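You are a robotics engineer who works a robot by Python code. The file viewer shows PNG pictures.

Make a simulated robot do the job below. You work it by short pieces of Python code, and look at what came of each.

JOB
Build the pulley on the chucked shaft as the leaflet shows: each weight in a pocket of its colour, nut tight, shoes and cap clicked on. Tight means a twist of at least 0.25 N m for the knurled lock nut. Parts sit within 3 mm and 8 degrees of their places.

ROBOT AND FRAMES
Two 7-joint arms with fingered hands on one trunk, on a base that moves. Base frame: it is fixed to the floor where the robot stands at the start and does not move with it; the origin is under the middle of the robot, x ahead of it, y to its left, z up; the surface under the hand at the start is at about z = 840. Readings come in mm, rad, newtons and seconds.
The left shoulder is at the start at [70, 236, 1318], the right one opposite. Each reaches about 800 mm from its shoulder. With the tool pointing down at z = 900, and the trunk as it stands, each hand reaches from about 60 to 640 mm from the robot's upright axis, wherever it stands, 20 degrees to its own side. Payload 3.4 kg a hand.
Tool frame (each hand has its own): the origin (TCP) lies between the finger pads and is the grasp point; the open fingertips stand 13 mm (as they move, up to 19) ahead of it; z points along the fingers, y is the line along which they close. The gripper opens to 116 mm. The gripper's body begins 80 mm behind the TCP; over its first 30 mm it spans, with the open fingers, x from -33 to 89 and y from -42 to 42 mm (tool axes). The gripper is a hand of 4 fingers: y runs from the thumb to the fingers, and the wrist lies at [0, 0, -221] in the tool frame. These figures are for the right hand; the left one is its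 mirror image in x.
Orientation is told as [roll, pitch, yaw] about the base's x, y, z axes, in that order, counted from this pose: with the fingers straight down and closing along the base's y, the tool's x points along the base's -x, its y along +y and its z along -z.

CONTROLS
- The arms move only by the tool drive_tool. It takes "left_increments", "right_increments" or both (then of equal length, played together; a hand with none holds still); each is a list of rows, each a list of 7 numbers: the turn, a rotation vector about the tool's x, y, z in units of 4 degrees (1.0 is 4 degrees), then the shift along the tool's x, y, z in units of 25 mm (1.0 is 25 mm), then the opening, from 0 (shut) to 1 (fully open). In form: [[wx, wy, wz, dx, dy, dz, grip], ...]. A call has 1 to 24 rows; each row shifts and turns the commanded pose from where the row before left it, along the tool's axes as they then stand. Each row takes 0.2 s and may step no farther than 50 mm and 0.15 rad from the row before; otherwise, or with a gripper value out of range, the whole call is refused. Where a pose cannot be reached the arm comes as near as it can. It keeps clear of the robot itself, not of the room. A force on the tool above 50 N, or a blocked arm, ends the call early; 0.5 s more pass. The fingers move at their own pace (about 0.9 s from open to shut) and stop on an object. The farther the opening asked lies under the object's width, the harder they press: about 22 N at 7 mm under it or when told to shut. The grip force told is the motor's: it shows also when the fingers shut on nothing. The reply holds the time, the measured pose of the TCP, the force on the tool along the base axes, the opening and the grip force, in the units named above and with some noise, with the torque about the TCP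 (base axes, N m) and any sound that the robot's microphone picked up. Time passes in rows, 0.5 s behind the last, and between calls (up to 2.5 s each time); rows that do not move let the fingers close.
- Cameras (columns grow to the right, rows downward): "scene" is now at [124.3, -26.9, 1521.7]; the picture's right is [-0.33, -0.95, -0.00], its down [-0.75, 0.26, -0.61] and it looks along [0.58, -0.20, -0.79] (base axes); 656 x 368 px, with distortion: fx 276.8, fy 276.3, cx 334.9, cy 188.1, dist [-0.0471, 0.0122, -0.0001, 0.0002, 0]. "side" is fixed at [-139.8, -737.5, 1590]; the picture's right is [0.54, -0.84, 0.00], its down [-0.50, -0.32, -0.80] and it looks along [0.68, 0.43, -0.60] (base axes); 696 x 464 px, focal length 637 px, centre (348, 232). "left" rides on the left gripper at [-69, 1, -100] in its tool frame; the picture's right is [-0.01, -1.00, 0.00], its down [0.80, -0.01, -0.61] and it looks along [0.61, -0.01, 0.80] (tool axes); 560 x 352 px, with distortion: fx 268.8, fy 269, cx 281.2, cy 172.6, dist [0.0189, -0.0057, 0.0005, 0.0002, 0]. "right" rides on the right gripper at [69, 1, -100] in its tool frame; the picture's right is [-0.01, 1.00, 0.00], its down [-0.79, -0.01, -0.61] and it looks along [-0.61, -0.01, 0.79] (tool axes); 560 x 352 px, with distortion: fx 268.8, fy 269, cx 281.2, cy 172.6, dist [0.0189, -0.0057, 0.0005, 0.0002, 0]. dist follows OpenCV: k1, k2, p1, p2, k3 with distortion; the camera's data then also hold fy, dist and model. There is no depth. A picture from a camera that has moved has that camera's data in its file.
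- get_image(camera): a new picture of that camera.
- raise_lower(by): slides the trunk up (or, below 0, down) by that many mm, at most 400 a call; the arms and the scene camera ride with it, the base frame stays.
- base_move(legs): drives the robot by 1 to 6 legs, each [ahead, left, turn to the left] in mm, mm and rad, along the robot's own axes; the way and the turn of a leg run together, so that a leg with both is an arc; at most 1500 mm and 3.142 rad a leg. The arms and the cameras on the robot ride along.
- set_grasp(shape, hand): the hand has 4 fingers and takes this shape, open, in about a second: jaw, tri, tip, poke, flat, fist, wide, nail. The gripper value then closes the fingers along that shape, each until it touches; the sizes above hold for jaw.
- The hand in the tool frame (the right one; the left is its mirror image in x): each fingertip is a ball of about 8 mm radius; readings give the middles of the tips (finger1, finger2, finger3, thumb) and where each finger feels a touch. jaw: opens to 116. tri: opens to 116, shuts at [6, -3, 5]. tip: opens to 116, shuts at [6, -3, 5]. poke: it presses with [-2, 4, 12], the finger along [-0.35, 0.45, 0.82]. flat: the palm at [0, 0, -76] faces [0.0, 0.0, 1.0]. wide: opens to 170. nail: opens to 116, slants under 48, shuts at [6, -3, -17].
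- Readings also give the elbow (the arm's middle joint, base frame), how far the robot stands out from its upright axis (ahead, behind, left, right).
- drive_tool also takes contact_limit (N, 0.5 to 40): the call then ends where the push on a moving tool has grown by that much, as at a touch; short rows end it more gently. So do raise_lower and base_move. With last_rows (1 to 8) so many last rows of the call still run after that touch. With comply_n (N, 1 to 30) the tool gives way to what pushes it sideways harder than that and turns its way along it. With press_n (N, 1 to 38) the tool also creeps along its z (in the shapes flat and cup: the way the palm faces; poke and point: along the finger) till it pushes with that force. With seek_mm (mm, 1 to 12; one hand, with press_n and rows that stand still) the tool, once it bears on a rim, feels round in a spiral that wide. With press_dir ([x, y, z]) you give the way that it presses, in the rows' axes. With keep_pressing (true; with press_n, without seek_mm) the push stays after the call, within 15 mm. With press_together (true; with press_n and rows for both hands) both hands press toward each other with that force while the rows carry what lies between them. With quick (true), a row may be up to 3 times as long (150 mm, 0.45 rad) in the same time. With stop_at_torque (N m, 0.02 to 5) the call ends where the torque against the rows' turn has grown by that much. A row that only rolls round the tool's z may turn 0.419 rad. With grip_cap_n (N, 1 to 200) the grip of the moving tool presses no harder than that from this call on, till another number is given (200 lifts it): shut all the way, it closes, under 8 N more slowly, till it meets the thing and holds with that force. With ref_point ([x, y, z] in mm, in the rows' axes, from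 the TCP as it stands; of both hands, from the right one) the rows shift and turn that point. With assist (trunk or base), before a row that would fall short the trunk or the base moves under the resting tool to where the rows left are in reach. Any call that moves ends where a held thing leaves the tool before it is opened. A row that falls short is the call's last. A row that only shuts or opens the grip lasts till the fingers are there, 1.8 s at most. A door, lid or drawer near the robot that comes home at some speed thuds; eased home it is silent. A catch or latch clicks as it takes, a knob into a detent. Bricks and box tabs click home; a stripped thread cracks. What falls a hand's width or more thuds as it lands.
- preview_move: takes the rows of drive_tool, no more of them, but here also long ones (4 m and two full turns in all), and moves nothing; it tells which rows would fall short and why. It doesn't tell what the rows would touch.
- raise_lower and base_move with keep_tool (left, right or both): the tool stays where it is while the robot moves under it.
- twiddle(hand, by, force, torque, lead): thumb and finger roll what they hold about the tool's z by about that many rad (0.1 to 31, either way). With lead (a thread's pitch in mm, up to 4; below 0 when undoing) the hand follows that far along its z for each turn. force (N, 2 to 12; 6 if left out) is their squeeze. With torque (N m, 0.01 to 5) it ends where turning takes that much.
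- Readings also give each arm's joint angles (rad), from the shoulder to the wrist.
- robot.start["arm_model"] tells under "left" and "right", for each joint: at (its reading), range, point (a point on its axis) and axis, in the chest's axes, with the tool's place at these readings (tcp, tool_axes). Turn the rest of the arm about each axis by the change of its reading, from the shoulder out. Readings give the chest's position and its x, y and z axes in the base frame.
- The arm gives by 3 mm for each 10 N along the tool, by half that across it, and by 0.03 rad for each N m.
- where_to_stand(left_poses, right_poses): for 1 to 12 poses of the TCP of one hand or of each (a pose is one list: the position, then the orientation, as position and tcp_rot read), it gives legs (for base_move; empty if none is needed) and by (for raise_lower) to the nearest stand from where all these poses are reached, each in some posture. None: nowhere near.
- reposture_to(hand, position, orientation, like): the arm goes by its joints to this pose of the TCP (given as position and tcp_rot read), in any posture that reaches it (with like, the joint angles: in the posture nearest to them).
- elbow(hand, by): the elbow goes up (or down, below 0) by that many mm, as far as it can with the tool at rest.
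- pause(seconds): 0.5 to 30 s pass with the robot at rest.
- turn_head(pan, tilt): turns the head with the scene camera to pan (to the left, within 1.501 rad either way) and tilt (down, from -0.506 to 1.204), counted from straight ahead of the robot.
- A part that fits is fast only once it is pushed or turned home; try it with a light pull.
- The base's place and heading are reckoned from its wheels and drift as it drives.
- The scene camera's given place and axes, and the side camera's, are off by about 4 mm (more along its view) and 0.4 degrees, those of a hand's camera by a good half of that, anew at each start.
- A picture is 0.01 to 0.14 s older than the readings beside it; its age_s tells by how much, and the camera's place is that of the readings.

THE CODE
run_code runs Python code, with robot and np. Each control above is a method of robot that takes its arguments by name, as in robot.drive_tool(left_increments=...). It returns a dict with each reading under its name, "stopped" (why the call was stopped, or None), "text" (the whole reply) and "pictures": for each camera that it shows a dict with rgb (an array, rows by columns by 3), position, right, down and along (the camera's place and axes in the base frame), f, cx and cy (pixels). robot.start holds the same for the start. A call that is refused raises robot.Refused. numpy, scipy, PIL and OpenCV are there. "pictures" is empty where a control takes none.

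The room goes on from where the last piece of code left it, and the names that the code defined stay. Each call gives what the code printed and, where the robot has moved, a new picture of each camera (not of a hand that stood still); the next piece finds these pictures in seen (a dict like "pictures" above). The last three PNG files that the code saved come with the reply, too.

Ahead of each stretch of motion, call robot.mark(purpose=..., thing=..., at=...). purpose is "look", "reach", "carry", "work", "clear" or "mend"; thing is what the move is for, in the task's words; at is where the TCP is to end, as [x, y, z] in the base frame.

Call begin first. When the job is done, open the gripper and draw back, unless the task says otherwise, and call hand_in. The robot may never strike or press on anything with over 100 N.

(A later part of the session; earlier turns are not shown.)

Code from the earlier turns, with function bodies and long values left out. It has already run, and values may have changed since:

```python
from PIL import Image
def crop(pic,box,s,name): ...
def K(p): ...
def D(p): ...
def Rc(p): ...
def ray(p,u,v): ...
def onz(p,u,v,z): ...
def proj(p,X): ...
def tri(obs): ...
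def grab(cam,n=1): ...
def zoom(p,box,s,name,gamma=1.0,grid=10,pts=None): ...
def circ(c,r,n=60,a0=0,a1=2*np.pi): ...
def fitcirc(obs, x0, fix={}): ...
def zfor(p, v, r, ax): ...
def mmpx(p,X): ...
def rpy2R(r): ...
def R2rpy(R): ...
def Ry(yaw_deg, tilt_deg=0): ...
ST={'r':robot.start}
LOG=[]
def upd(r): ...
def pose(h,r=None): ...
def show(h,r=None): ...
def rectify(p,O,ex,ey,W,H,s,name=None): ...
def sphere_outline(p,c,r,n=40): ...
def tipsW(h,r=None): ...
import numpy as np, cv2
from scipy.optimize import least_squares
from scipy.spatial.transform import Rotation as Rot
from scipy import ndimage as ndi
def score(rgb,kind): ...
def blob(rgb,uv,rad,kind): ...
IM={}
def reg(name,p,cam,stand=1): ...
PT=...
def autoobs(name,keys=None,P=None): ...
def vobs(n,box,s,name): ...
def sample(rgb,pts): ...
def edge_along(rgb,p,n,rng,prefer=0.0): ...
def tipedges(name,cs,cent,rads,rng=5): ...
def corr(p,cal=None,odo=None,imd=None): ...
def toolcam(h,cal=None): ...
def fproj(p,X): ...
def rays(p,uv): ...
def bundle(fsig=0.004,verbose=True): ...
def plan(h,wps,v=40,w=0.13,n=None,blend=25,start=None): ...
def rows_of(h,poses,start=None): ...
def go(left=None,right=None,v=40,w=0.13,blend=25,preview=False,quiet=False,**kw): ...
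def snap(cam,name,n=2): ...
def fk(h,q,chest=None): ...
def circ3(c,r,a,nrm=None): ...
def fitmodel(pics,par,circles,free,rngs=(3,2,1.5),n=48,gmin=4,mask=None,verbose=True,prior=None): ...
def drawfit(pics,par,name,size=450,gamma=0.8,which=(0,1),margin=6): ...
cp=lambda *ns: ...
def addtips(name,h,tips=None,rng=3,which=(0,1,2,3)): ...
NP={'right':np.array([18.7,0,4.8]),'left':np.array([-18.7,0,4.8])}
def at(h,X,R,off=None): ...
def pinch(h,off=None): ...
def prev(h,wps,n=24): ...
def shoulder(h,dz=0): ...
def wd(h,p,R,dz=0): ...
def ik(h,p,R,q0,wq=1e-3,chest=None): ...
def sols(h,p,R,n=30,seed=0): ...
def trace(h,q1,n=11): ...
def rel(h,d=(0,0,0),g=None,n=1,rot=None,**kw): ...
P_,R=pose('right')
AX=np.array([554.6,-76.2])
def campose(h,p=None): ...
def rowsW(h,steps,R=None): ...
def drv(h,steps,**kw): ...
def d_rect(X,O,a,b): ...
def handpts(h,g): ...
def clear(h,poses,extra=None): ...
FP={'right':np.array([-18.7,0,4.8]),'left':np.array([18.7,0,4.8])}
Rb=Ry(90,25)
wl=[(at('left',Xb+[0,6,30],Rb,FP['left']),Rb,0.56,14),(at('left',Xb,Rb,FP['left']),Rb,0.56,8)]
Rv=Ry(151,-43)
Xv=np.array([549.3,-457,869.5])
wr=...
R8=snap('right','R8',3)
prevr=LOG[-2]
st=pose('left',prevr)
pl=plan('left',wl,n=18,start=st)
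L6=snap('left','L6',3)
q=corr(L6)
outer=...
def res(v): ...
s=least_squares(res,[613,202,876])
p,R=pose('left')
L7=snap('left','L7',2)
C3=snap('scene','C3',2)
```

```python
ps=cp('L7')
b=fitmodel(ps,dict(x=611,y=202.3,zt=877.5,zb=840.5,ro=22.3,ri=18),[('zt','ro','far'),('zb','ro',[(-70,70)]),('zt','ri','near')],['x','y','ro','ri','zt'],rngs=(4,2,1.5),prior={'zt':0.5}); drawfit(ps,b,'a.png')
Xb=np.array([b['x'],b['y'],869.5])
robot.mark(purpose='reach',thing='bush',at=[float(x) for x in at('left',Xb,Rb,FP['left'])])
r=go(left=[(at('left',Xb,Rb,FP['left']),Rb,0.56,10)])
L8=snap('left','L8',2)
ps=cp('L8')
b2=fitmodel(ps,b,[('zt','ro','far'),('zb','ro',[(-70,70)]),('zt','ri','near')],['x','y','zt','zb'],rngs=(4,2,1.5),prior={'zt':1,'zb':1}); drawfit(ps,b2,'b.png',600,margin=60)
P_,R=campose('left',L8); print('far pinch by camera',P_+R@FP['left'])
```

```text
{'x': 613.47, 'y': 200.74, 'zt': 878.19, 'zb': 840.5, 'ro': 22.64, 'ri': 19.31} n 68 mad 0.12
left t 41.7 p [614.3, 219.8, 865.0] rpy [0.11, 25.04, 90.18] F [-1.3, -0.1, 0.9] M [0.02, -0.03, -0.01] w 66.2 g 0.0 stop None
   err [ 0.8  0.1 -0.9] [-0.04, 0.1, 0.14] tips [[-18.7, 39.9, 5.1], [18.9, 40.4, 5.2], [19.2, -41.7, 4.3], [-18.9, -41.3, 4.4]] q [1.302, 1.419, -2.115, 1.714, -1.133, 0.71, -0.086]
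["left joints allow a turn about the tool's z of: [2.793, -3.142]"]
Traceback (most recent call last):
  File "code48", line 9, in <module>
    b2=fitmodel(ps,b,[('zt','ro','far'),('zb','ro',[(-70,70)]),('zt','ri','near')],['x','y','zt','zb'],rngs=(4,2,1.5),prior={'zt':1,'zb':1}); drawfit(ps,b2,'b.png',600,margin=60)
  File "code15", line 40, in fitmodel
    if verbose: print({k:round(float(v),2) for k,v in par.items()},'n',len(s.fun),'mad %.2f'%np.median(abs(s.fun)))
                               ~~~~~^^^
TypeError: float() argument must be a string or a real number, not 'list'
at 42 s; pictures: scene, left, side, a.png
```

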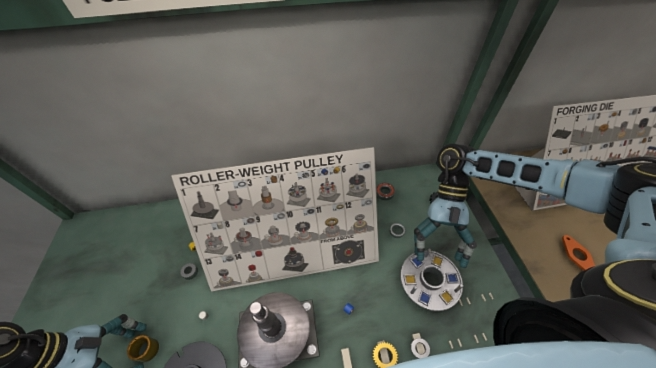

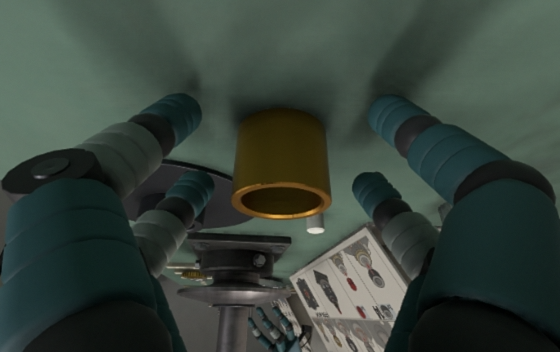

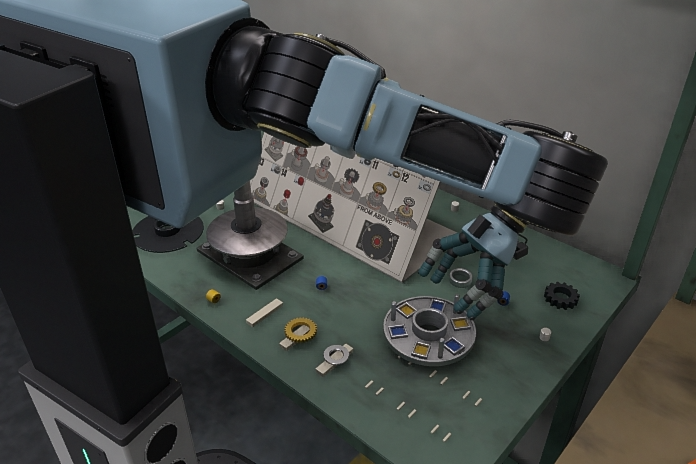

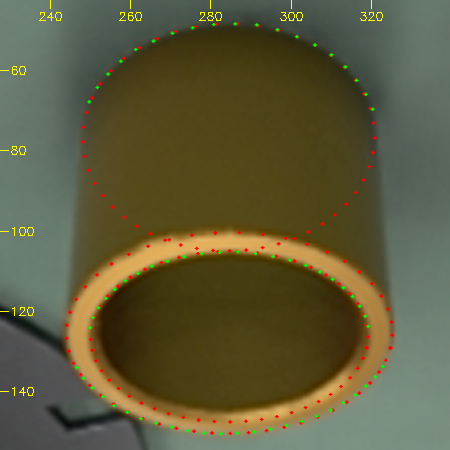

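```python
_fm=fitmodel
def fitmodel(pics,par,*a,**k): return _fm(pics,{x:y for x,y in par.items() if x!='_draw'},*a,**k)
def hcam(p,P_=None,R=None):
    h=p['cam']
    if P_ is None:
        P_,R=p['tool']
    tc=toolcam(h); q=dict(tc); q['rgb']=p['rgb']; q['position']=P_+R@tc['position']
    for k in('right','down','along'): q[k]=R@tc[k]
    return q
def snaph(h,name,n=2):
    p=snap(h,name,n); P1,R1_=pose(h); P2,R2_=campose(h,p)
    R=R1_@Rot.from_rotvec(0.5*Rot.from_matrix(R1_.T@R2_).as_rotvec()).as_matrix()
    p['tool']=((P1+P2)/2,R); return hcam(p)
q=snaph('left','L8',2); P_,R=IM['L8']['tool']
b2=fitmodel([q],b,[('zt','ro','far'),('zb','ro',[(-70,70)]),('zt','ri','near')],['x','y','zt','zb'],rngs=(4,2,1.5),prior={'zt':1,'zb':1}); drawfit([q],b2,'b.png',600,margin=30)
print('far pinch',P_+R@FP['left'])
```

```text
{'x': 613.06, 'y': 200.75, 'zt': 877.29, 'zb': 839.5, 'ro': 22.64, 'ri': 19.31} n 69 mad 0.12
far pinch [614.  201.2 869.3]
at 42 s; pictures: b.png
```

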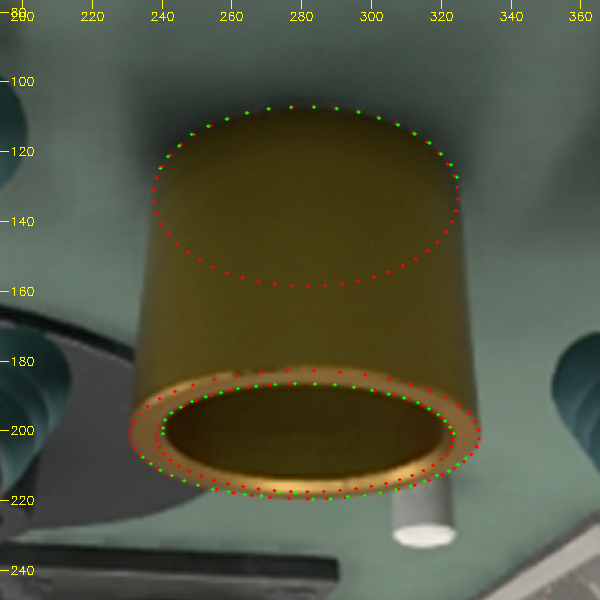

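```python
r=drv('left',[((-0.6,-0.3,0),0.47),((0,0,0),0.40),((0,0,0),0.31)],grip_cap_n=20)
```

```text
left t 43.8 p [613.4, 218.5, 865.4] rpy [0.11, 25.04, 90.18] F [0.0, 0.4, 0.5] M [-0.01, -0.01, -0.03] w 33.5 g 0.0 stop None
   tips [[-19.0, 19.0, 3.2], [18.9, 29.1, 5.5], [19.3, -29.0, 4.8], [-19.0, -22.2, 4.2]] [] [None, [17.5, 22.4, 4.0], [16.9, -23.3, 3.9], None]
at 44 s; pictures: scene, left, side
```

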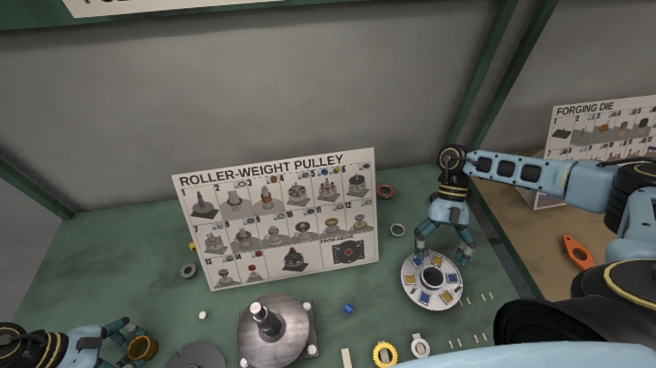

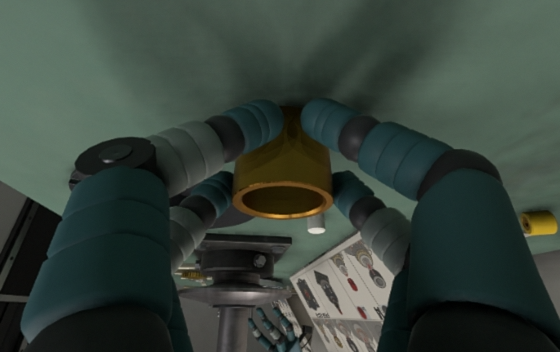

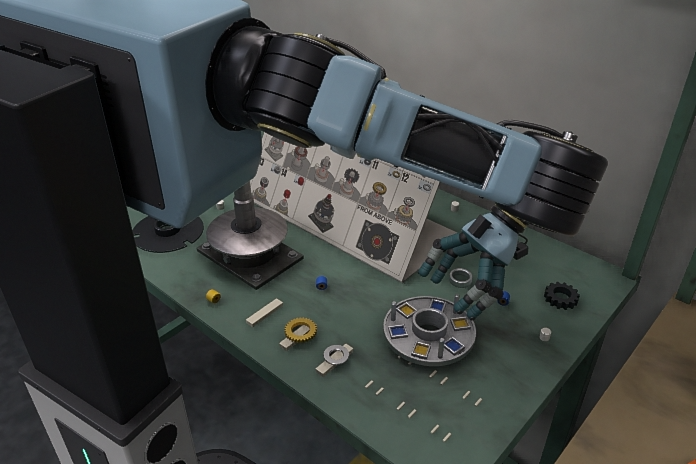

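```python
r=drv('left',[((0,0,0),0.0)],grip_cap_n=20)
```

```text
left t 49.0 p [613.5, 218.4, 865.0] rpy [0.11, 25.04, 90.18] F [-0.8, -0.5, -1.2] M [-0.01, -0.03, -0.04] w 13.3 g 20.0 stop None
   tips [[-18.9, 4.8, 3.0], [18.8, 27.3, 4.6], [18.8, -27.8, 5.2], [-19.5, -5.0, 2.6]] [] [None, [16.8, 22.4, 4.0], [17.0, -21.9, 4.3], None]
at 49 s; pictures: scene, left, side
```

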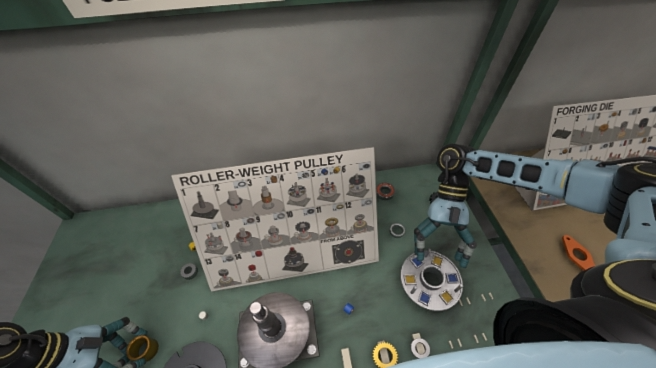

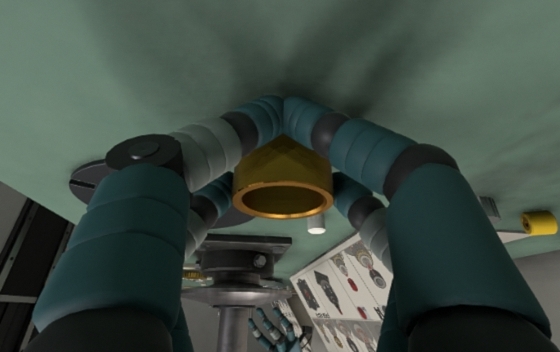

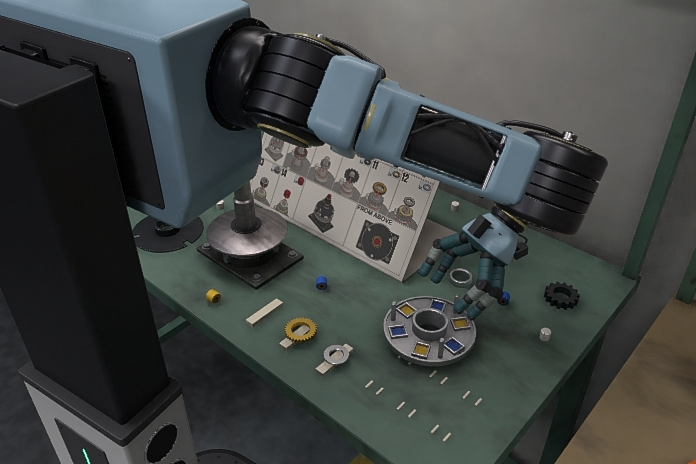

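```python
Rb2=Ry(60,25); F=FP['left']
wl=[(at('left',[613,199,915],Rb,F),Rb,None,15),(at('left',[612,70,1050],Ry(70,25),F),Ry(70,25),None),(at('left',[575,-30,1108],Rb2,F),Rb2,None),(at('left',[*AX,1100],Rb2,F),Rb2,None,20)]
clear('left',plan('left',wl+[(at('left',[*AX,939],Rb2,F),Rb2,None)],n=80))
r=go(left=wl,preview=True)
if 'every row' in r['text']:
    robot.mark(purpose='carry',thing='bush',at=[float(x) for x in at('left',[*AX,939],Rb2,F)])
    r=go(left=wl); print(r.get('left_touch'))
    q=snaph('left','L9',2); C4=snap('scene','C4',2)
    zoom(L9:=IM['L9'],(160,0,400,260),3.5,'a.png',0.7,grid=20)
```

```text
left clear {'leaf': 108, 'shaft': -8, 'table': 6, 'disc': 7, 'wall': 307} wrist dist 278 421
15 rows; every row is in reach
left fingertips at the last pose, as now bent (base frame): [[565.0, -43.0, 1085.0], [527.0, -62.0, 1099.0], [575.0, -90.0, 1099.0], [574.0, -48.0, 1085.0]]
left t 54.9 p [561.2, -59.2, 1096.4] rpy [-0.11, 24.81, 59.82] F [-0.3, -0.2, -3.3] M [0.04, -0.03, 0.03] w 13.3 g 19.8 stop None
   err [-2.9  0.6 -0. ] [0.11, -0.19, -0.13] tips [[-18.9, 4.8, 3.0], [18.9, 26.7, 3.6], [18.8, -27.8, 5.2], [-19.5, -5.0, 2.6]] q [1.698, 0.979, -1.777, 2.379, -1.29, 1.129, 0.78]
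["left joints allow a turn about the tool's z of: [3.84, -2.269]"]
[None, [16.8, 23.3, 4.2], [17.5, -23.5, 4.0], None]
at 56 s; pictures: scene, left, side, a.png
```

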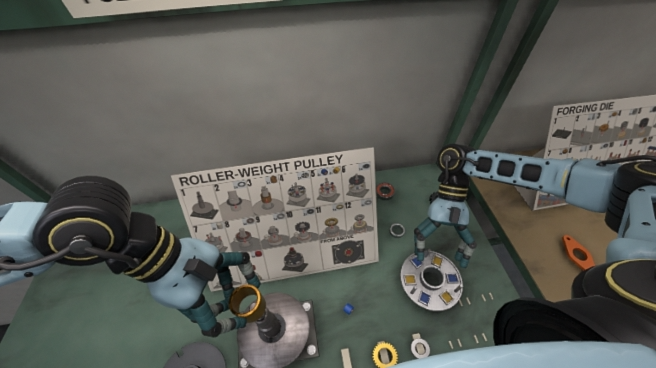

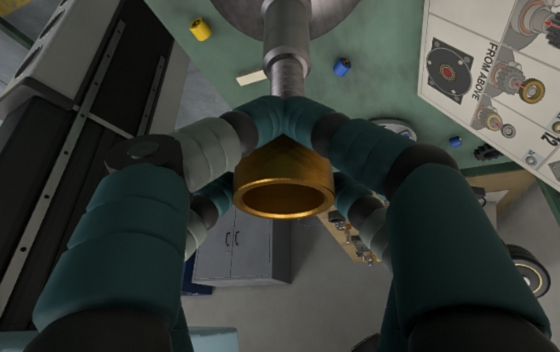

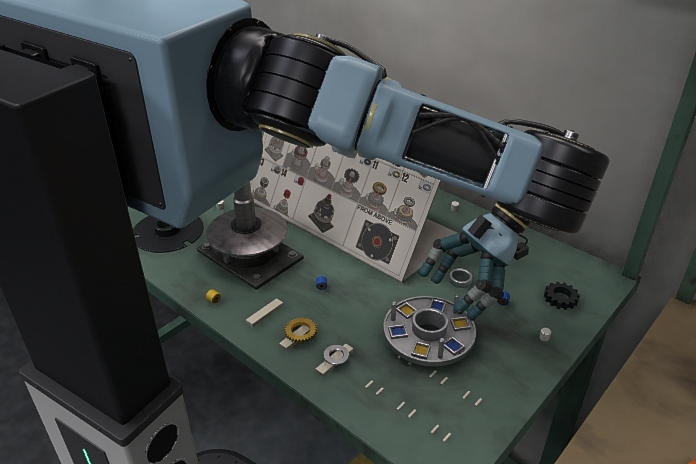

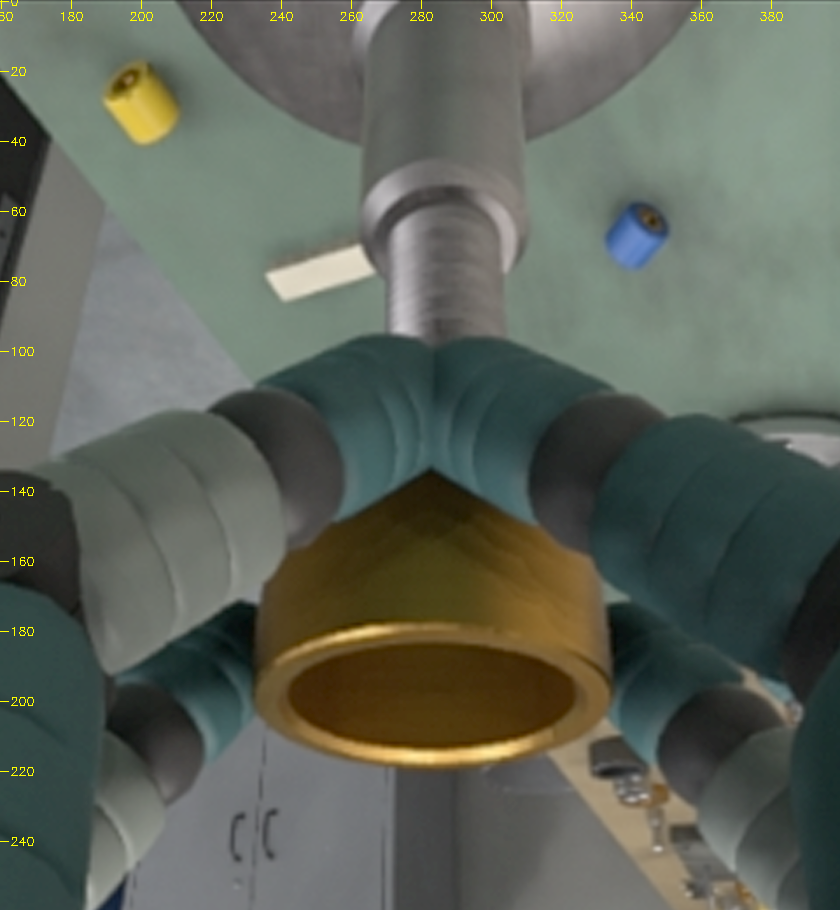

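```python
q=snaph('left','L9',2); P_,R=IM['L9']['tool']; X=P_+R@F; print('pinch',X)
c4=corr(snap('scene','C4',2))
b3=fitmodel([q],dict(x=X[0],y=X[1],zt=X[2]+8,ro=22.6,ri=19.3,tx=0,ty=0),[('zt','ro','far'),('zt','ri','near')],['x','y','zt','tx','ty'],rngs=(4,2,1.5)); drawfit([q],b3,'a.png',500)
s2=fitmodel([q],dict(x=AX[0],y=AX[1],z=1020.5,r=12.85,z1=1018,r1=14.3),[('z','r',[(-110,110)]),('z1','r1',[(-110,-80),(80,110)])],['x','y'],rngs=(4,2,1.5),n=72); drawfit([q],s2,'b.png',500)
b4=fitmodel([c4],dict(x=X[0],y=X[1],zt=b3['zt'],ri=19),[('zt','ri','all')],['x','y'],rngs=(2,1.5,1)); 
d4=fitmodel([c4],dict(x=AX[0],y=AX[1],z=899.7,r=73.7),[('z','r',[(60,250)])],['x','y'],rngs=(2,1.5,1)); b4['_draw'][0][0]=np.vstack([b4['_draw'][0][0],d4['_draw'][0][0]]); drawfit([c4],b4,'c.png',600)
```

```text
pinch [ 552.5  -75.4 1099.6]
{'x': 553.08, 'y': -73.94, 'zt': 1107.17, 'ro': 22.6, 'ri': 19.3, 'tx': 0.33, 'ty': 0.64} n 48 mad 0.14
{'x': 554.04, 'y': -77.29, 'z': 1020.5, 'r': 12.85, 'z1': 1018.0, 'r1': 14.3} n 59 mad 0.35
{'x': 552.43, 'y': -74.85, 'zt': 1107.17, 'ri': 19.0} n 43 mad 0.50
{'x': 555.5, 'y': -76.6, 'z': 899.7, 'r': 73.7} n 26 mad 0.43
at 59 s; pictures: a.png, b.png, c.png
```

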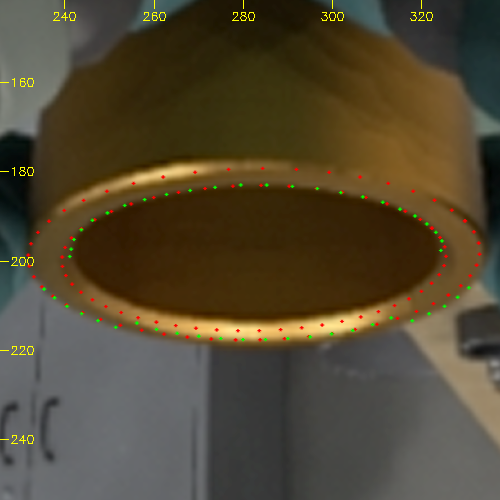

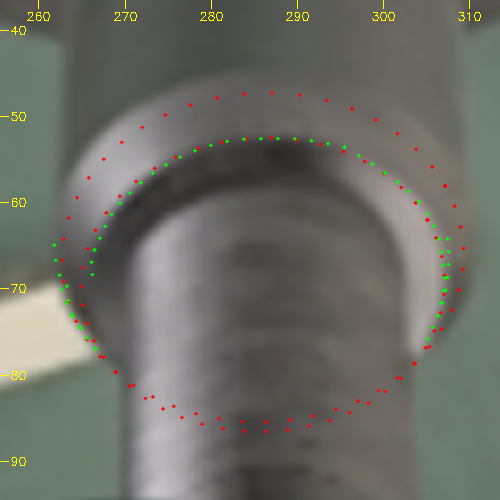

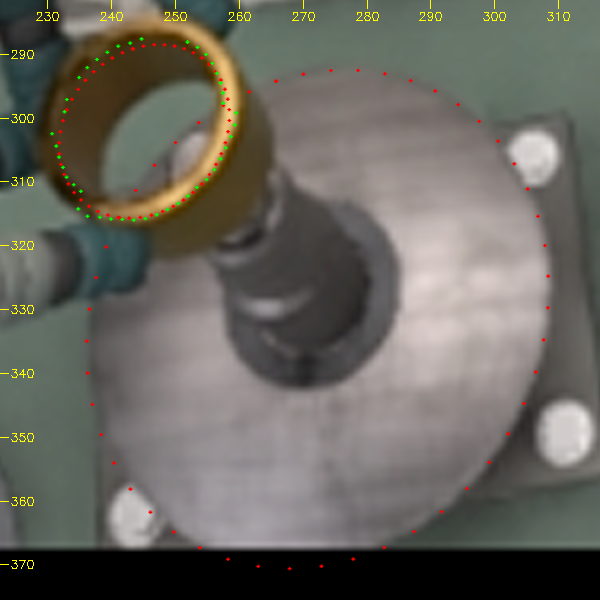

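```python
def ln(d,n,g): return [(np.array(d,float)/n,g)]*n
r=drv('left',[((1.0,-1.2,-6),0),((0.8,-1.0,-14),0)]+ln((0,0,-60),4,0)+[((0,0,-8),0)])
print(pinch('left',F))
r=drv('left',ln((0,0,-76),16,0),contact_limit=6)
print(pinch('left',F))
q=snaph('left','L10',2); zoom(q,(160,60,400,352),3,'a.png',0.7,grid=20)
```

```text
left t 62.9 p [562.6, -62.4, 1006.8] rpy [-0.11, 24.87, 59.82] F [-0.6, 0.1, -1.5] M [0.04, -0.01, 0.02] w 13.2 g 20.3 stop None
   tips [[-18.9, 4.8, 3.0], [18.9, 26.7, 3.6], [18.8, -27.8, 5.2], [-19.5, -5.0, 2.6]] [] [None, [17.5, 21.5, 4.2], [17.1, -22.0, 4.2], None]
[ 553.1  -78.8 1010.3]
left t 67.0 p [562.4, -62.6, 938.4] rpy [-0.06, 25.04, 59.7] F [-1.7, -0.9, 0.1] M [0.01, 0.02, 0.02] w 13.3 g 19.8 stop stopped in row 16 (left hand): the force on the tool changed by as much as was asked; the commanded pose now lies on the row's line, as far along as the tool got
   tips [[-18.9, 4.8, 3.0], [18.9, 26.7, 3.6], [19.0, -26.9, 3.7], [-19.5, -5.0, 2.6]] [] [None, [16.8, 23.3, 3.7], [17.4, -21.3, 4.1], None]
[552.8 -79.  942. ]
at 68 s; pictures: scene, left, side, a.png
```

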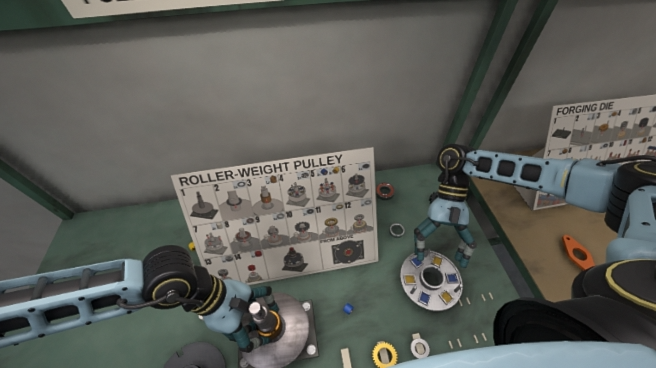

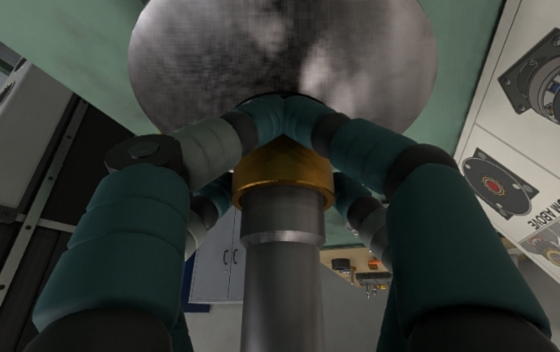

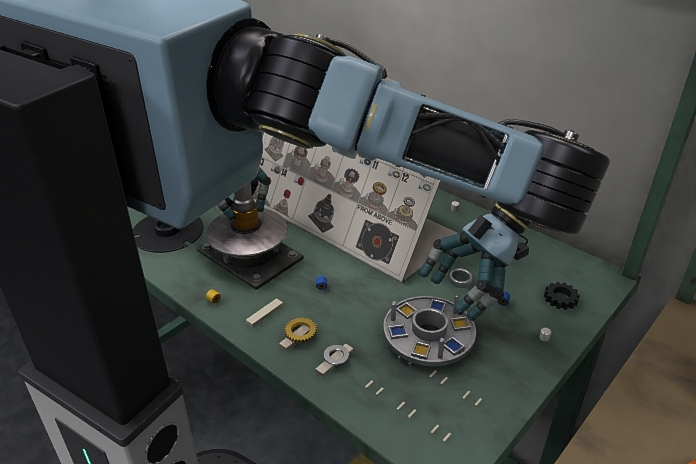

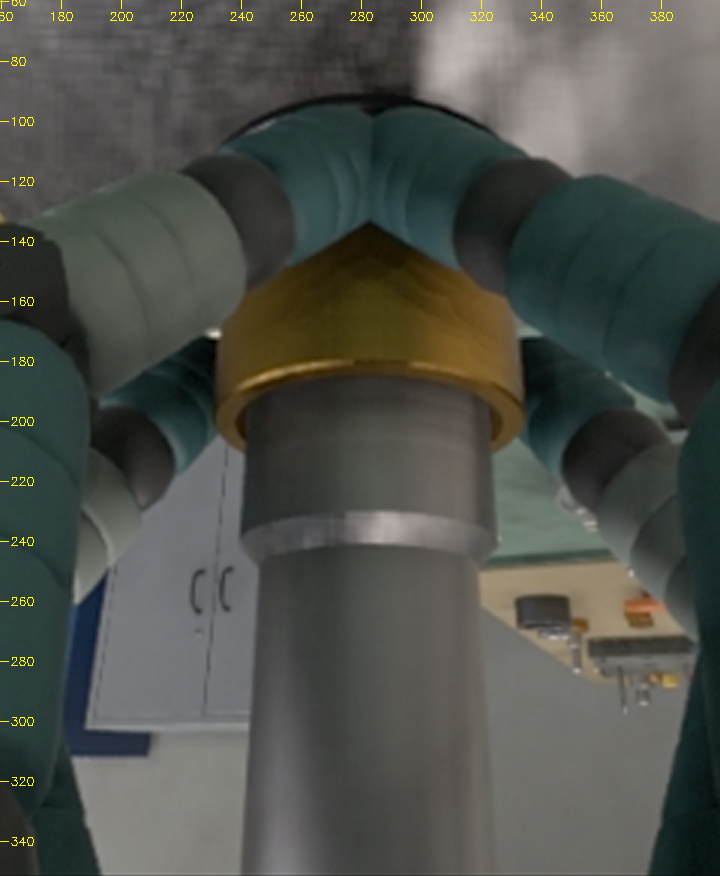

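```python
from skimage import measure as _m
```

```text
Traceback (most recent call last):
  File "code55", line 2, in <module>
    from skimage import measure as _m
ModuleNotFoundError: No module named 'skimage'
at 68 s; pictures: none, as the robot has not moved
```

```python
from scipy.spatial import ConvexHull
def cyl_pts(c,hd,r,L,n=36,pitch=0.):
    a=np.array([np.cos(hd)*np.cos(pitch),np.sin(hd)*np.cos(pitch),np.sin(pitch)]); b=np.array([-np.sin(hd),np.cos(hd),0]); u=np.cross(a,b)
    t=np.linspace(0,2*np.pi,n,endpoint=False); ring=np.cos(t)[:,None]*b+np.sin(t)[:,None]*u
    return np.vstack([c+s*a*l+ring*rr for s in(-1,1) for l,rr in((L/2,r-0.6),(L/2-0.6,r))])
def hull_sd(uv,pts):
    eq=ConvexHull(uv).equations; return (pts@eq[:,:2].T+eq[:,2]).max(1)
def contour(q,X,rad,kind,frac=0.42):
    uv=fproj(q,np.array(X,float))[0]; rp=rad/mmpx(q,X)*1.25+3; H,W=q['rgb'].shape[:2]
    x0,x1,y0,y1=max(int(uv[0]-rp),0),min(int(uv[0]+rp)+1,W),max(int(uv[1]-rp),0),min(int(uv[1]+rp)+1,H)
    s=score(cv2.resize(q['rgb'][y0:y1,x0:x1],None,fx=4,fy=4,interpolation=cv2.INTER_CUBIC),kind)
    bg=np.median(np.r_[s[0],s[-1],s[:,0],s[:,-1]]); s-=bg; pk=np.percentile(s[s>0.5*s.max()],50)
    lab,n=ndi.label(s>frac*pk); i=1+np.argmax(ndi.sum(lab>0,lab,range(1,n+1)))
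    yy,xx=np.nonzero(lab==i); hull=cv2.convexHull(np.c_[xx,yy].astype(np.int32))
    m=np.zeros(s.shape,np.uint8); cv2.fillConvexPoly(m,hull,1); cs=cv2.findContours(m,0,1)[0][0][:,0]
    cs=cs[::max(len(cs)//50,1)]
    return (cs+0.5)/4-0.5+[x0,y0]
WR,WL=9.0,20.0
def fitw(pics,X,kind,free='xyh',hd0=None,z=None,r=None,L=None,name=None,rad=15):
    cs=[contour(q,X,rad,kind) for q in pics]; best=None
    base=dict(x=X[0],y=X[1],z=X[2] if z is None else z,h=0,r=r or WR,L=L or WL,p=0)
    for h0 in ([hd0] if hd0 is not None else np.arange(0,180,30)):
        base['h']=h0
        def res(v):
            P=dict(base);P.update(zip(free,v)); C_=cyl_pts(np.array([P['x'],P['y'],P['z']]),np.radians(P['h']),P['r'],P['L'],pitch=np.radians(P['p']))
            return np.concatenate([hull_sd(fproj(q,C_),c) for q,c in zip(pics,cs)])
        s=least_squares(res,[base[k] for k in free],loss='soft_l1',f_scale=0.4,diff_step=None,x_scale=1.0)
        if best is None or s.cost<best[0].cost: best=(s,dict(base,**dict(zip(free,s.x))))
    s,P=best; print({k:round(float(v),1) for k,v in P.items()},'mad %.2f'%np.median(abs(s.fun)))
    C_=cyl_pts(np.array([P['x'],P['y'],P['z']]),np.radians(P['h']),P['r'],P['L'],pitch=np.radians(P['p']))
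    P['_draw']=[[fproj(q,C_)[np.r_[0:36,72:108]],c] for q,c in zip(pics,cs)]
    if name: drawfit(pics,P,name,300)
    return P
W_={}
W_['yel1']=fitw(cp('R2','L9','S0'),PT['yel1'][0],'yel','xyzhrL',name='a.png')
W_['blue1']=fitw(cp('R8','L9','S0','C1'),PT['blue1'][0],'blue','xyzhrL',name='b.png')
W_['yel2']=fitw(cp('L2','C0'),PT['yel2'][0],'yel','xyzhrL')
W_['blue2']=fitw(cp('R1','L1','S0','C1'),PT['blue2'][0],'blue','xyzhrL')
q=snaph('right','R8',3)
o1=rectify(q,np.array([549.3+80,-457+80,863.]),np.array([0,-1.,0]),np.array([-1.,0,0]),160,160,4.4)
o2=rectify(corr(IM['S0']),np.array([549.3+80,-457+80,863.]),np.array([0,-1.,0]),np.array([-1.,0,0]),160,160,4.4)
Image.fromarray(np.hstack([o1,o2])).save('c.png')
```

```text
{'x': 423.4, 'y': -105.0, 'z': 849.7, 'h': 84.1, 'r': 10.4, 'L': 16.3, 'p': 0.0} mad 0.41
{'x': 552.9, 'y': -242.3, 'z': 850.0, 'h': 33.4, 'r': 10.1, 'L': 15.8, 'p': 0.0} mad 0.24
{'x': 831.7, 'y': 93.8, 'z': 852.8, 'h': 23.7, 'r': 10.2, 'L': 16.3, 'p': 0.0} mad 0.23
{'x': 688.8, 'y': -528.5, 'z': 852.1, 'h': 14.5, 'r': 10.2, 'L': 15.8, 'p': 0.0} mad 0.23
at 70 s; pictures: a.png, b.png, c.png
```

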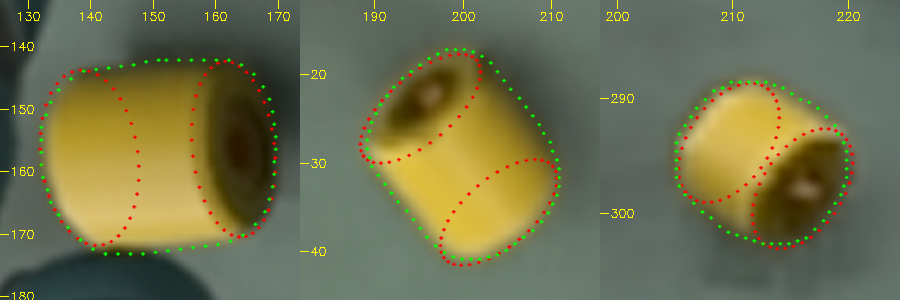

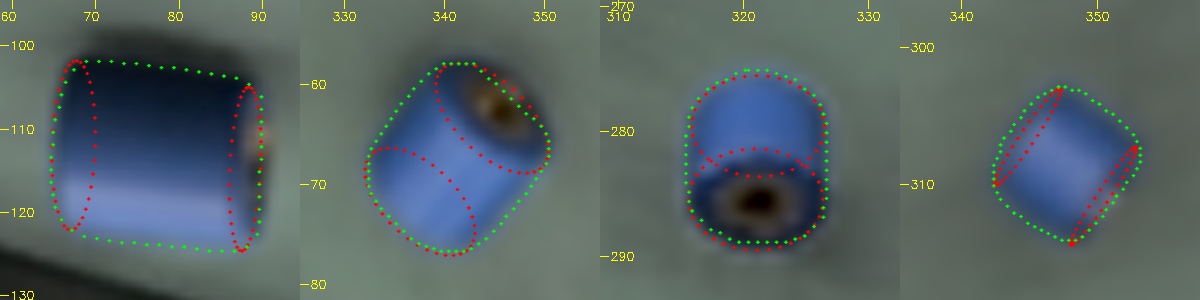

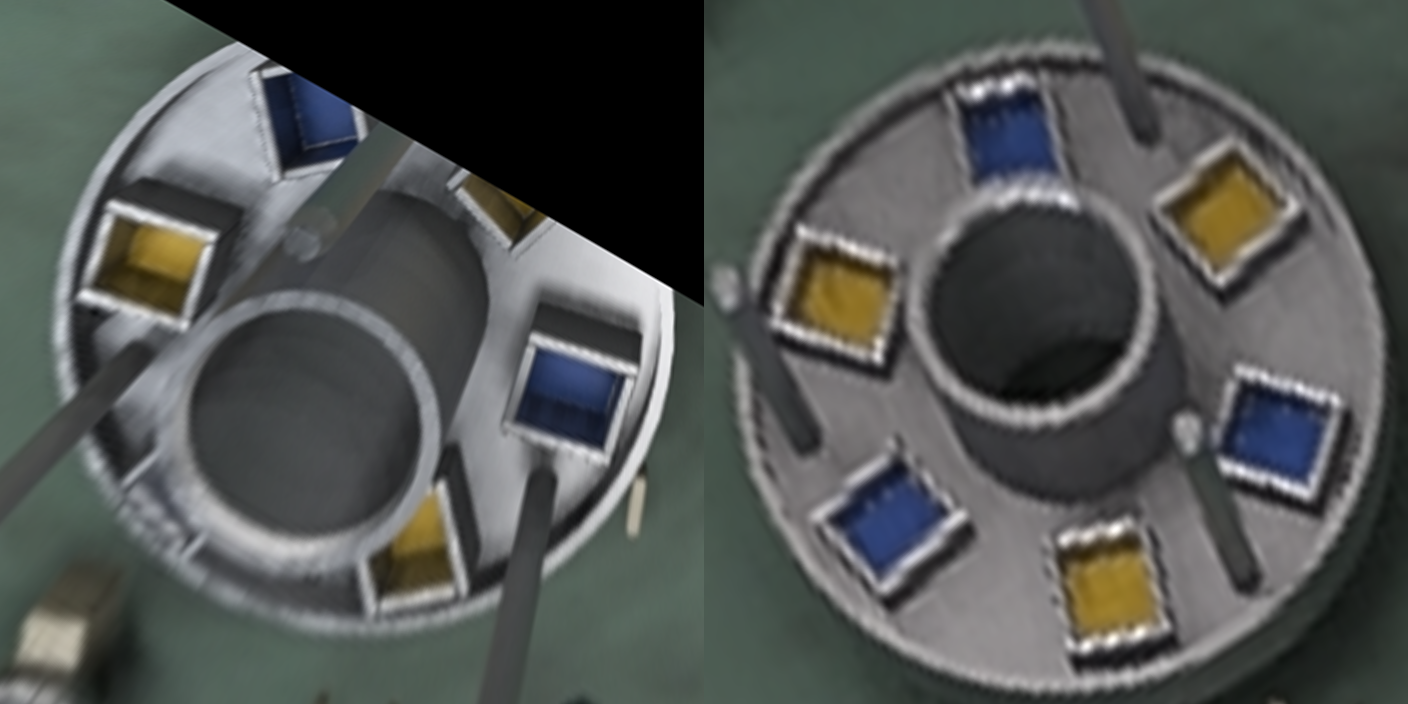

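```python
def onplane(q,uv,O,n):
    d=rays(q,uv); t=((O-q['position'])@n)/(d@n); return q['position']+d*t[:,None]
q=corr(IM['C0']); P_,R=pose('left',robot.start)
X=onplane(q,[(211,42),(196.5,88),(199.5,113.5),(200.5,125.5),(271,35),(305,68),(313.5,90),(317.5,102)],P_+R@[18.7,0,0],R[:,0]); print('open',(X-P_)@R)
tc=toolcam('left')
for n in ('L9','L7'):
    tc['rgb']=IM[n]['rgb']
    o1=rectify(tc,np.array([-18.7,75,-75.]),np.array([0,-1.,0]),np.array([0,0,1.]),150,95,7)
    for y in range(-70,71,10): cv2.line(o1,(int((75-y)*7),0),(int((75-y)*7),665),(255,255,0) if y==0 else (90,90,90),1)
    for z in range(-70,21,10): cv2.line(o1,(0,int((z+75)*7)),(1050,int((z+75)*7)),(255,255,0) if z==0 else (90,90,90),1)
    Image.fromarray((255*(o1/255.)**0.7).astype(np.uint8)).save('a.png' if n=='L9' else 'b.png')
c4=snap('scene','C4',3); zoom(c4,(190,270,320,368),9,'c.png',0.7)
```

```text
open [[ 18.7  25.6 -77.6]
 [ 18.7  52.2 -38.5]
 [ 18.7  59.6 -10.7]
 [ 18.7  63.9   3.8]
 [ 18.7 -26.9 -75.6]
 [ 18.7 -55.7 -38.6]
 [ 18.7 -63.1 -11.5]
 [ 18.7 -66.9   4.9]]
at 73 s; pictures: a.png, b.png, c.png
```

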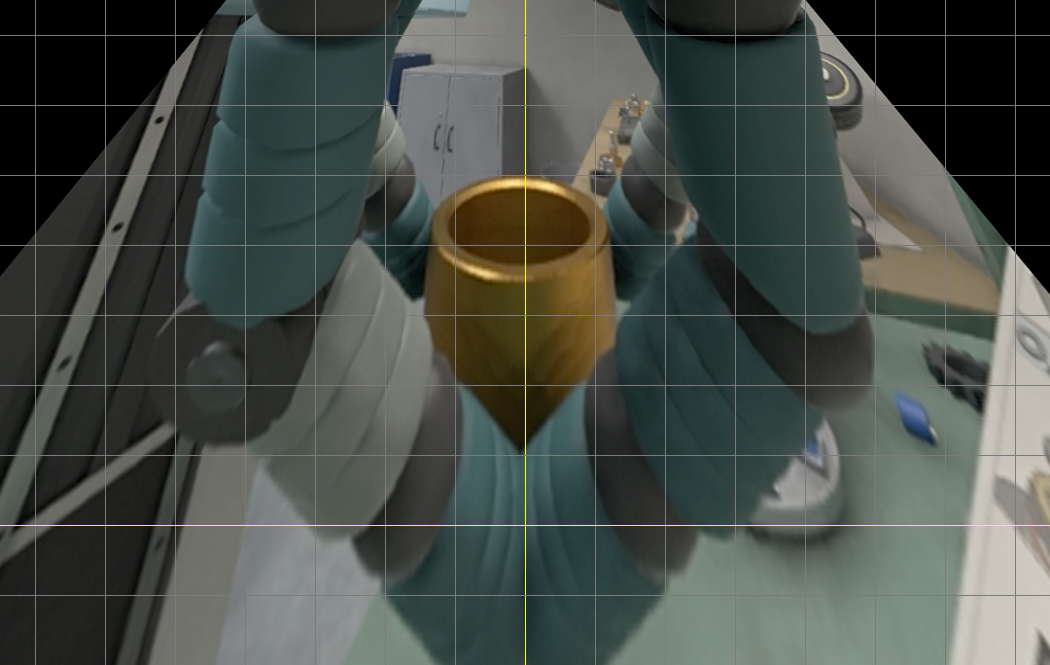

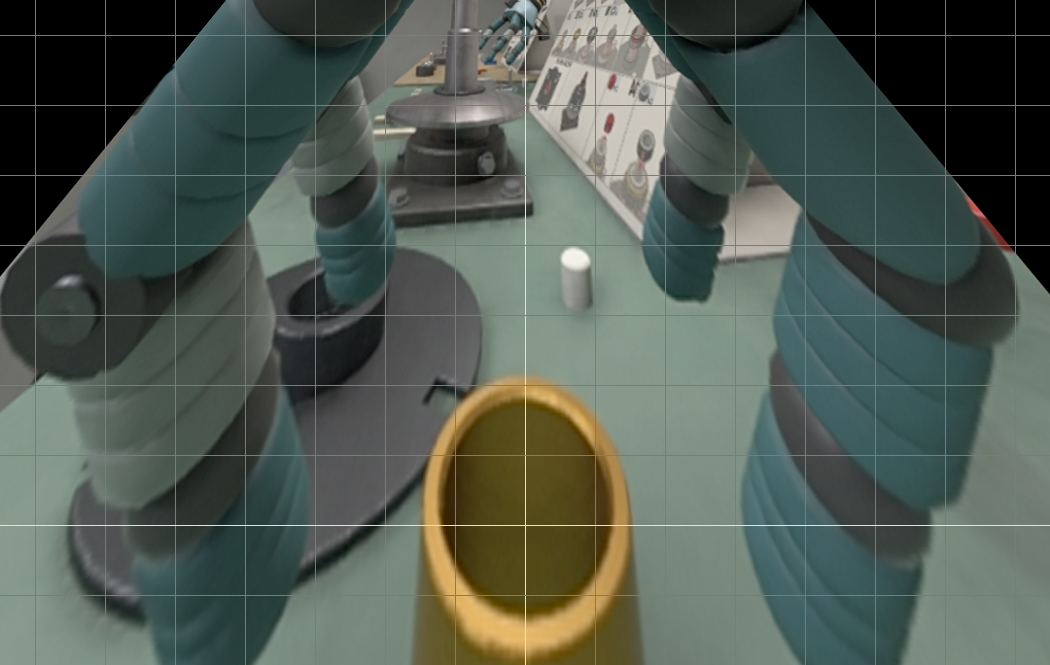

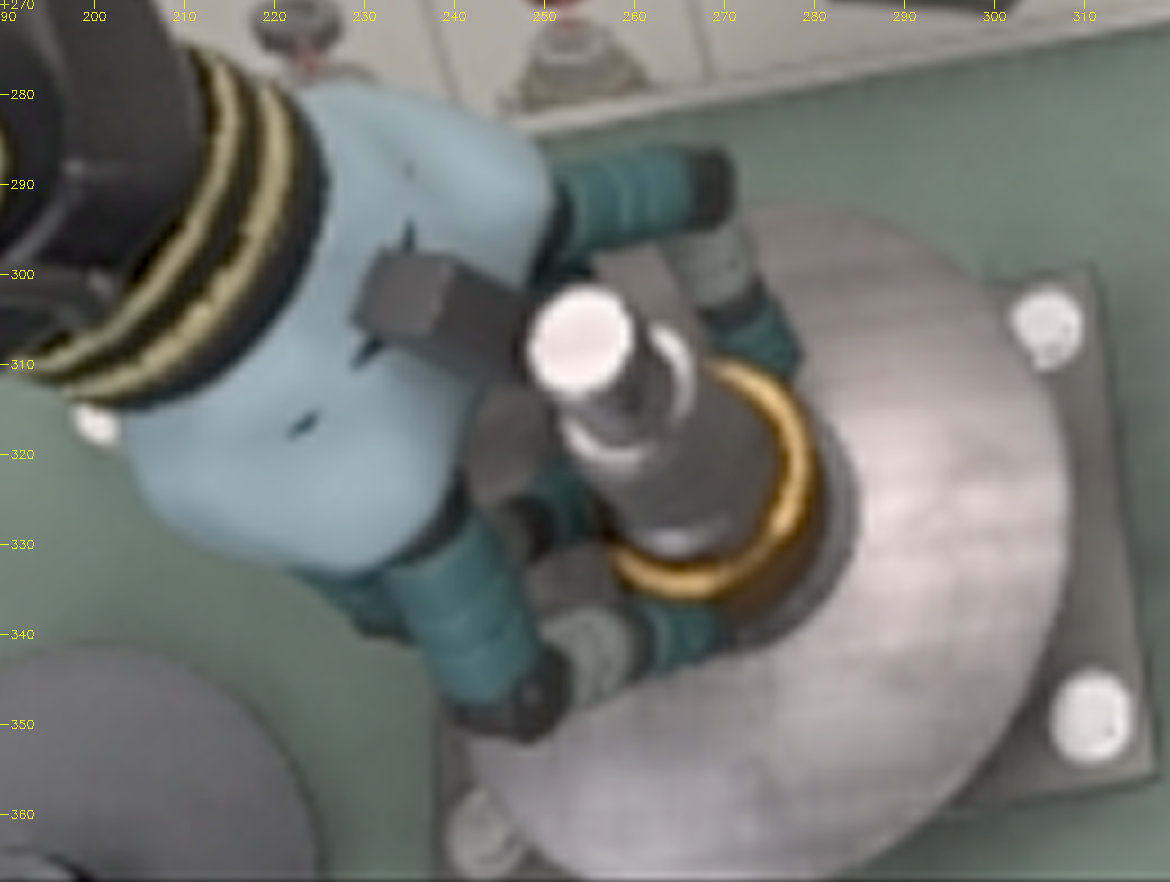

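```python
q=snaph('right','R9',3); c4=corr(IM['C4']); s9=corr(snap('side','S9',3))
par=dict(x=549.3,y=-457,zt=875.8,zr=860.2,rr=74.7,ro=28.6,ri=23.7,zf=856)
sv=fitmodel([q,c4,s9],par,[('zt','ri','near'),('zt','ro',[(-60,60)]),('zr','rr','far',[2]),('zr','rr',[(65,150),(-150,-65)],[0]),('zr','rr',[(-100,100)],[1]),('zf','ro',[(-60,60)],[0])],['x','y','zt','zr','rr','ro','ri','zf'],rngs=(3,2,1.2)); drawfit([q,c4,s9],sv,'a.png',460)
sv1=fitmodel([q],sv,[('zt','ri','near'),('zt','ro',[(-60,60)]),('zr','rr',[(65,150),(-150,-65)]),('zf','ro',[(-60,60)])],['x','y'],rngs=(3,2,1.2))
P_,R=IM['R9']['tool']; print('pinch',P_+R@NP['right'])
for uv in [(210.5,135),(231,48.5),(362,122)]:
    X=onz(q,*uv,892.3); d=X[:2]-[sv1['x'],sv1['y']]; print(np.hypot(*d),np.degrees(np.arctan2(d[1],d[0])))
```

```text
{'x': 550.39, 'y': -456.07, 'zt': 874.33, 'zr': 858.78, 'rr': 73.68, 'ro': 27.74, 'ri': 24.11, 'zf': 854.56} n 210 mad 0.15
{'x': 550.39, 'y': -456.06, 'zt': 874.33, 'zr': 858.78, 'rr': 73.68, 'ro': 27.74, 'ri': 24.11, 'zf': 854.56} n 77 mad 0.11
pinch [ 583.7 -478.1  910. ]
58.35502417985732 101.73828462191285
61.11151820822478 -18.074744506738302
58.312114810623875 -133.91605949338273
at 76 s; pictures: a.png
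```

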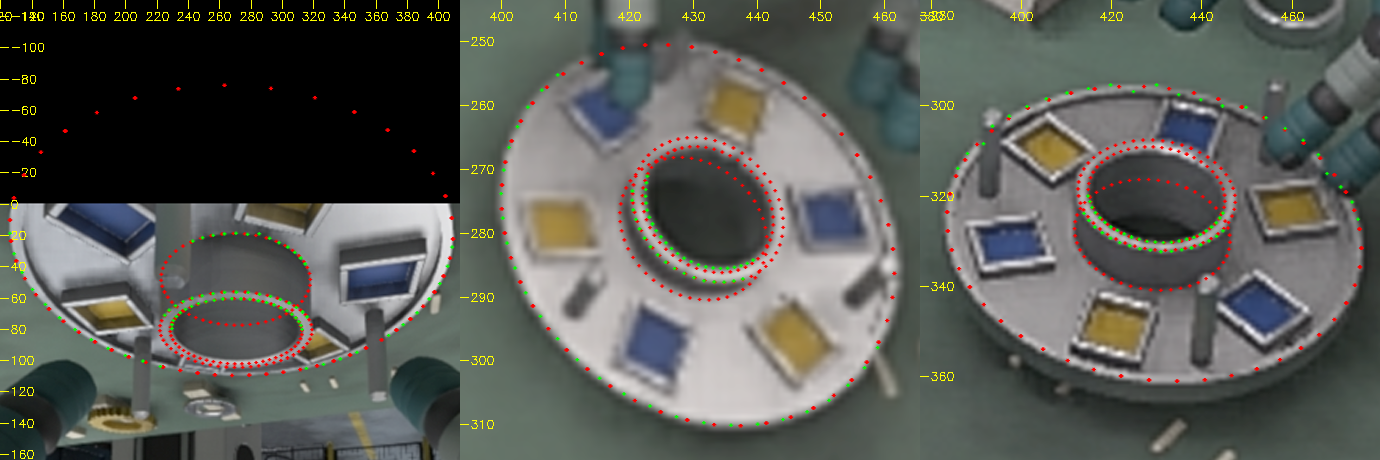

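```python
robot.mark(purpose='clear',thing='bush',at=[562.4,-62.6,938.4])
r=drv('left',[((0,0,0),0.55)],grip_cap_n=200)
p,R=pose('left'); ld=np.array([np.cos(np.radians(60)),np.sin(np.radians(60)),0])
Rlk=Ry(84,30)
wl=[(p+ld*55+[0,0,25],None,0.6,18),([700,130,990],Ry(75,28),0.7),([812,190,960],Rlk,0.7)]
Xv=np.array([550.2,-456.3,870.5])
wr=[(at('right',Xv+[4,-2,14],Rv),Rv,0.58,10),(at('right',Xv,Rv),Rv,0.58,6)]
clear('left',plan('left',wl,n=60))
r=go(left=wl,right=wr,preview=True)
```

```text
left t 78.2 p [562.5, -60.3, 938.6] rpy [-0.06, 25.04, 59.76] F [0.0, 0.5, 1.3] M [0.01, -0.04, -0.03] w 64.0 g 0.0 stop None
   tips [[-19.3, 40.3, 5.2], [18.9, 39.6, 3.8], [18.4, -39.8, 4.9], [-18.2, -39.3, 4.6]] [] None
left clear {'leaf': 46, 'shaft': 15, 'table': 79, 'disc': 11, 'wall': 135} wrist dist 326 540
13 rows; every row is in reach
left fingertips at the last pose, as now bent (base frame): [[775.0, 207.0, 948.0], [771.0, 174.0, 968.0], [851.0, 165.0, 967.0], [854.0, 198.0, 948.0]]
right fingertips at the last pose, as now bent (base frame): [[528.0, -498.0, 871.0], [503.0, -484.0, 896.0], [549.0, -402.0, 897.0], [572.0, -415.0, 871.0]]
at 78 s; pictures: scene, left, side
```

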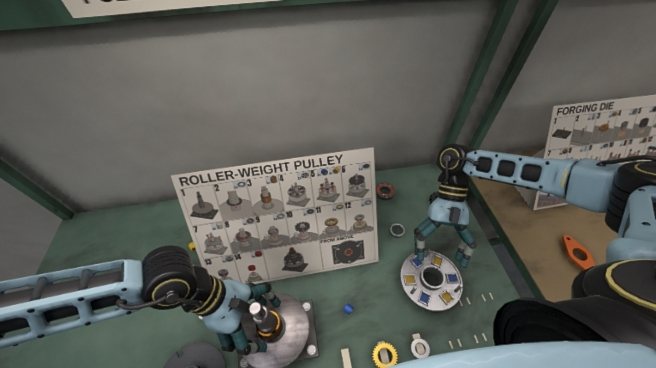

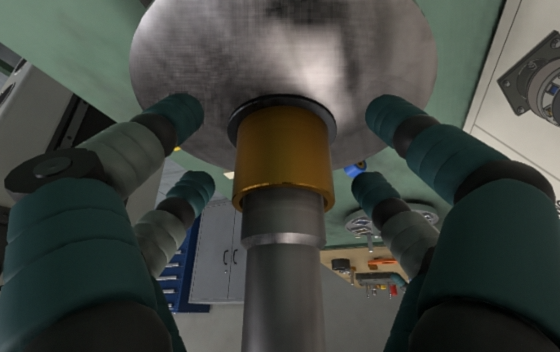

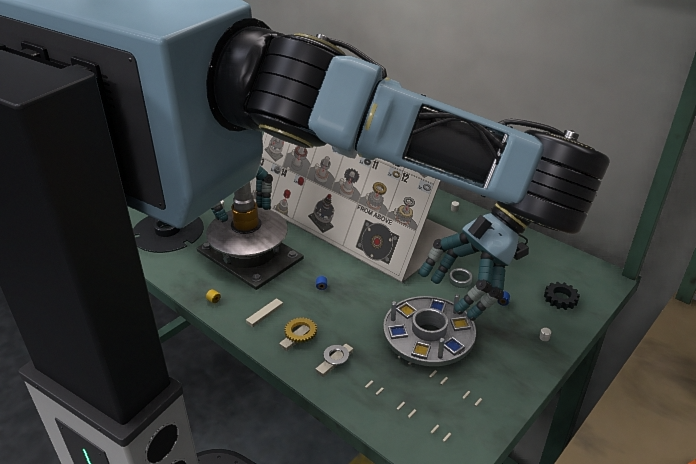

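```python
robot.mark(purpose='look',thing='weights behind the leaflet',at=[812,190,960])
r=go(left=wl)
q=snaph('left','L11',4); zoom(q,(140,0,560,280),3.3,'a.png',0.65,grid=20)
robot.mark(purpose='reach',thing='pocket sheave',at=[float(x) for x in wr[-1][0]])
r=go(right=wr,contact_limit=6)
q=snaph('right','R10',2); zoom(q,(100,0,460,260),3.5,'b.png',0.8,grid=20)
```

```text
left t 81.3 p [814.6, 188.5, 962.7] rpy [0.11, 30.14, 83.82] F [-0.2, -1.0, -0.2] M [0.01, 0.01, -0.05] w 81.4 g 0.2 stop None
   err [ 2.6 -1.5  2.7] [-0.13, 0.11, -0.23] tips [[-19.3, 47.7, 4.6], [19.1, 48.0, 5.0], [18.8, -47.6, 4.7], [-18.3, -48.9, 5.3]] q [1.333, 0.866, -1.761, 0.946, -0.92, 1.25, -0.232]
["left joints allow a turn about the tool's z of: [2.793, -3.316]"]
right t 84.1 p [539.6, -452.5, 887.6] rpy [0.23, -43.2, 150.8] F [0.1, 0.2, 0.7] M [-0.03, 0.02, 0.01] w 66.9 g 0.2 stop None
   err [-1.5 -1.2  0.8] [-0.05, 0.26, -0.04] tips [[19.5, 42.1, 3.9], [-19.0, 41.7, 5.0], [-18.9, -40.5, 3.7], [18.1, -41.6, 5.1]] q [0.766, 1.189, -1.44, 1.58, -1.304, 1.464, -0.81]
["right joints allow a turn about the tool's z of: [3.84, -2.094]"]
at 84 s; pictures: scene, right, left, side, a.png, b.png
```

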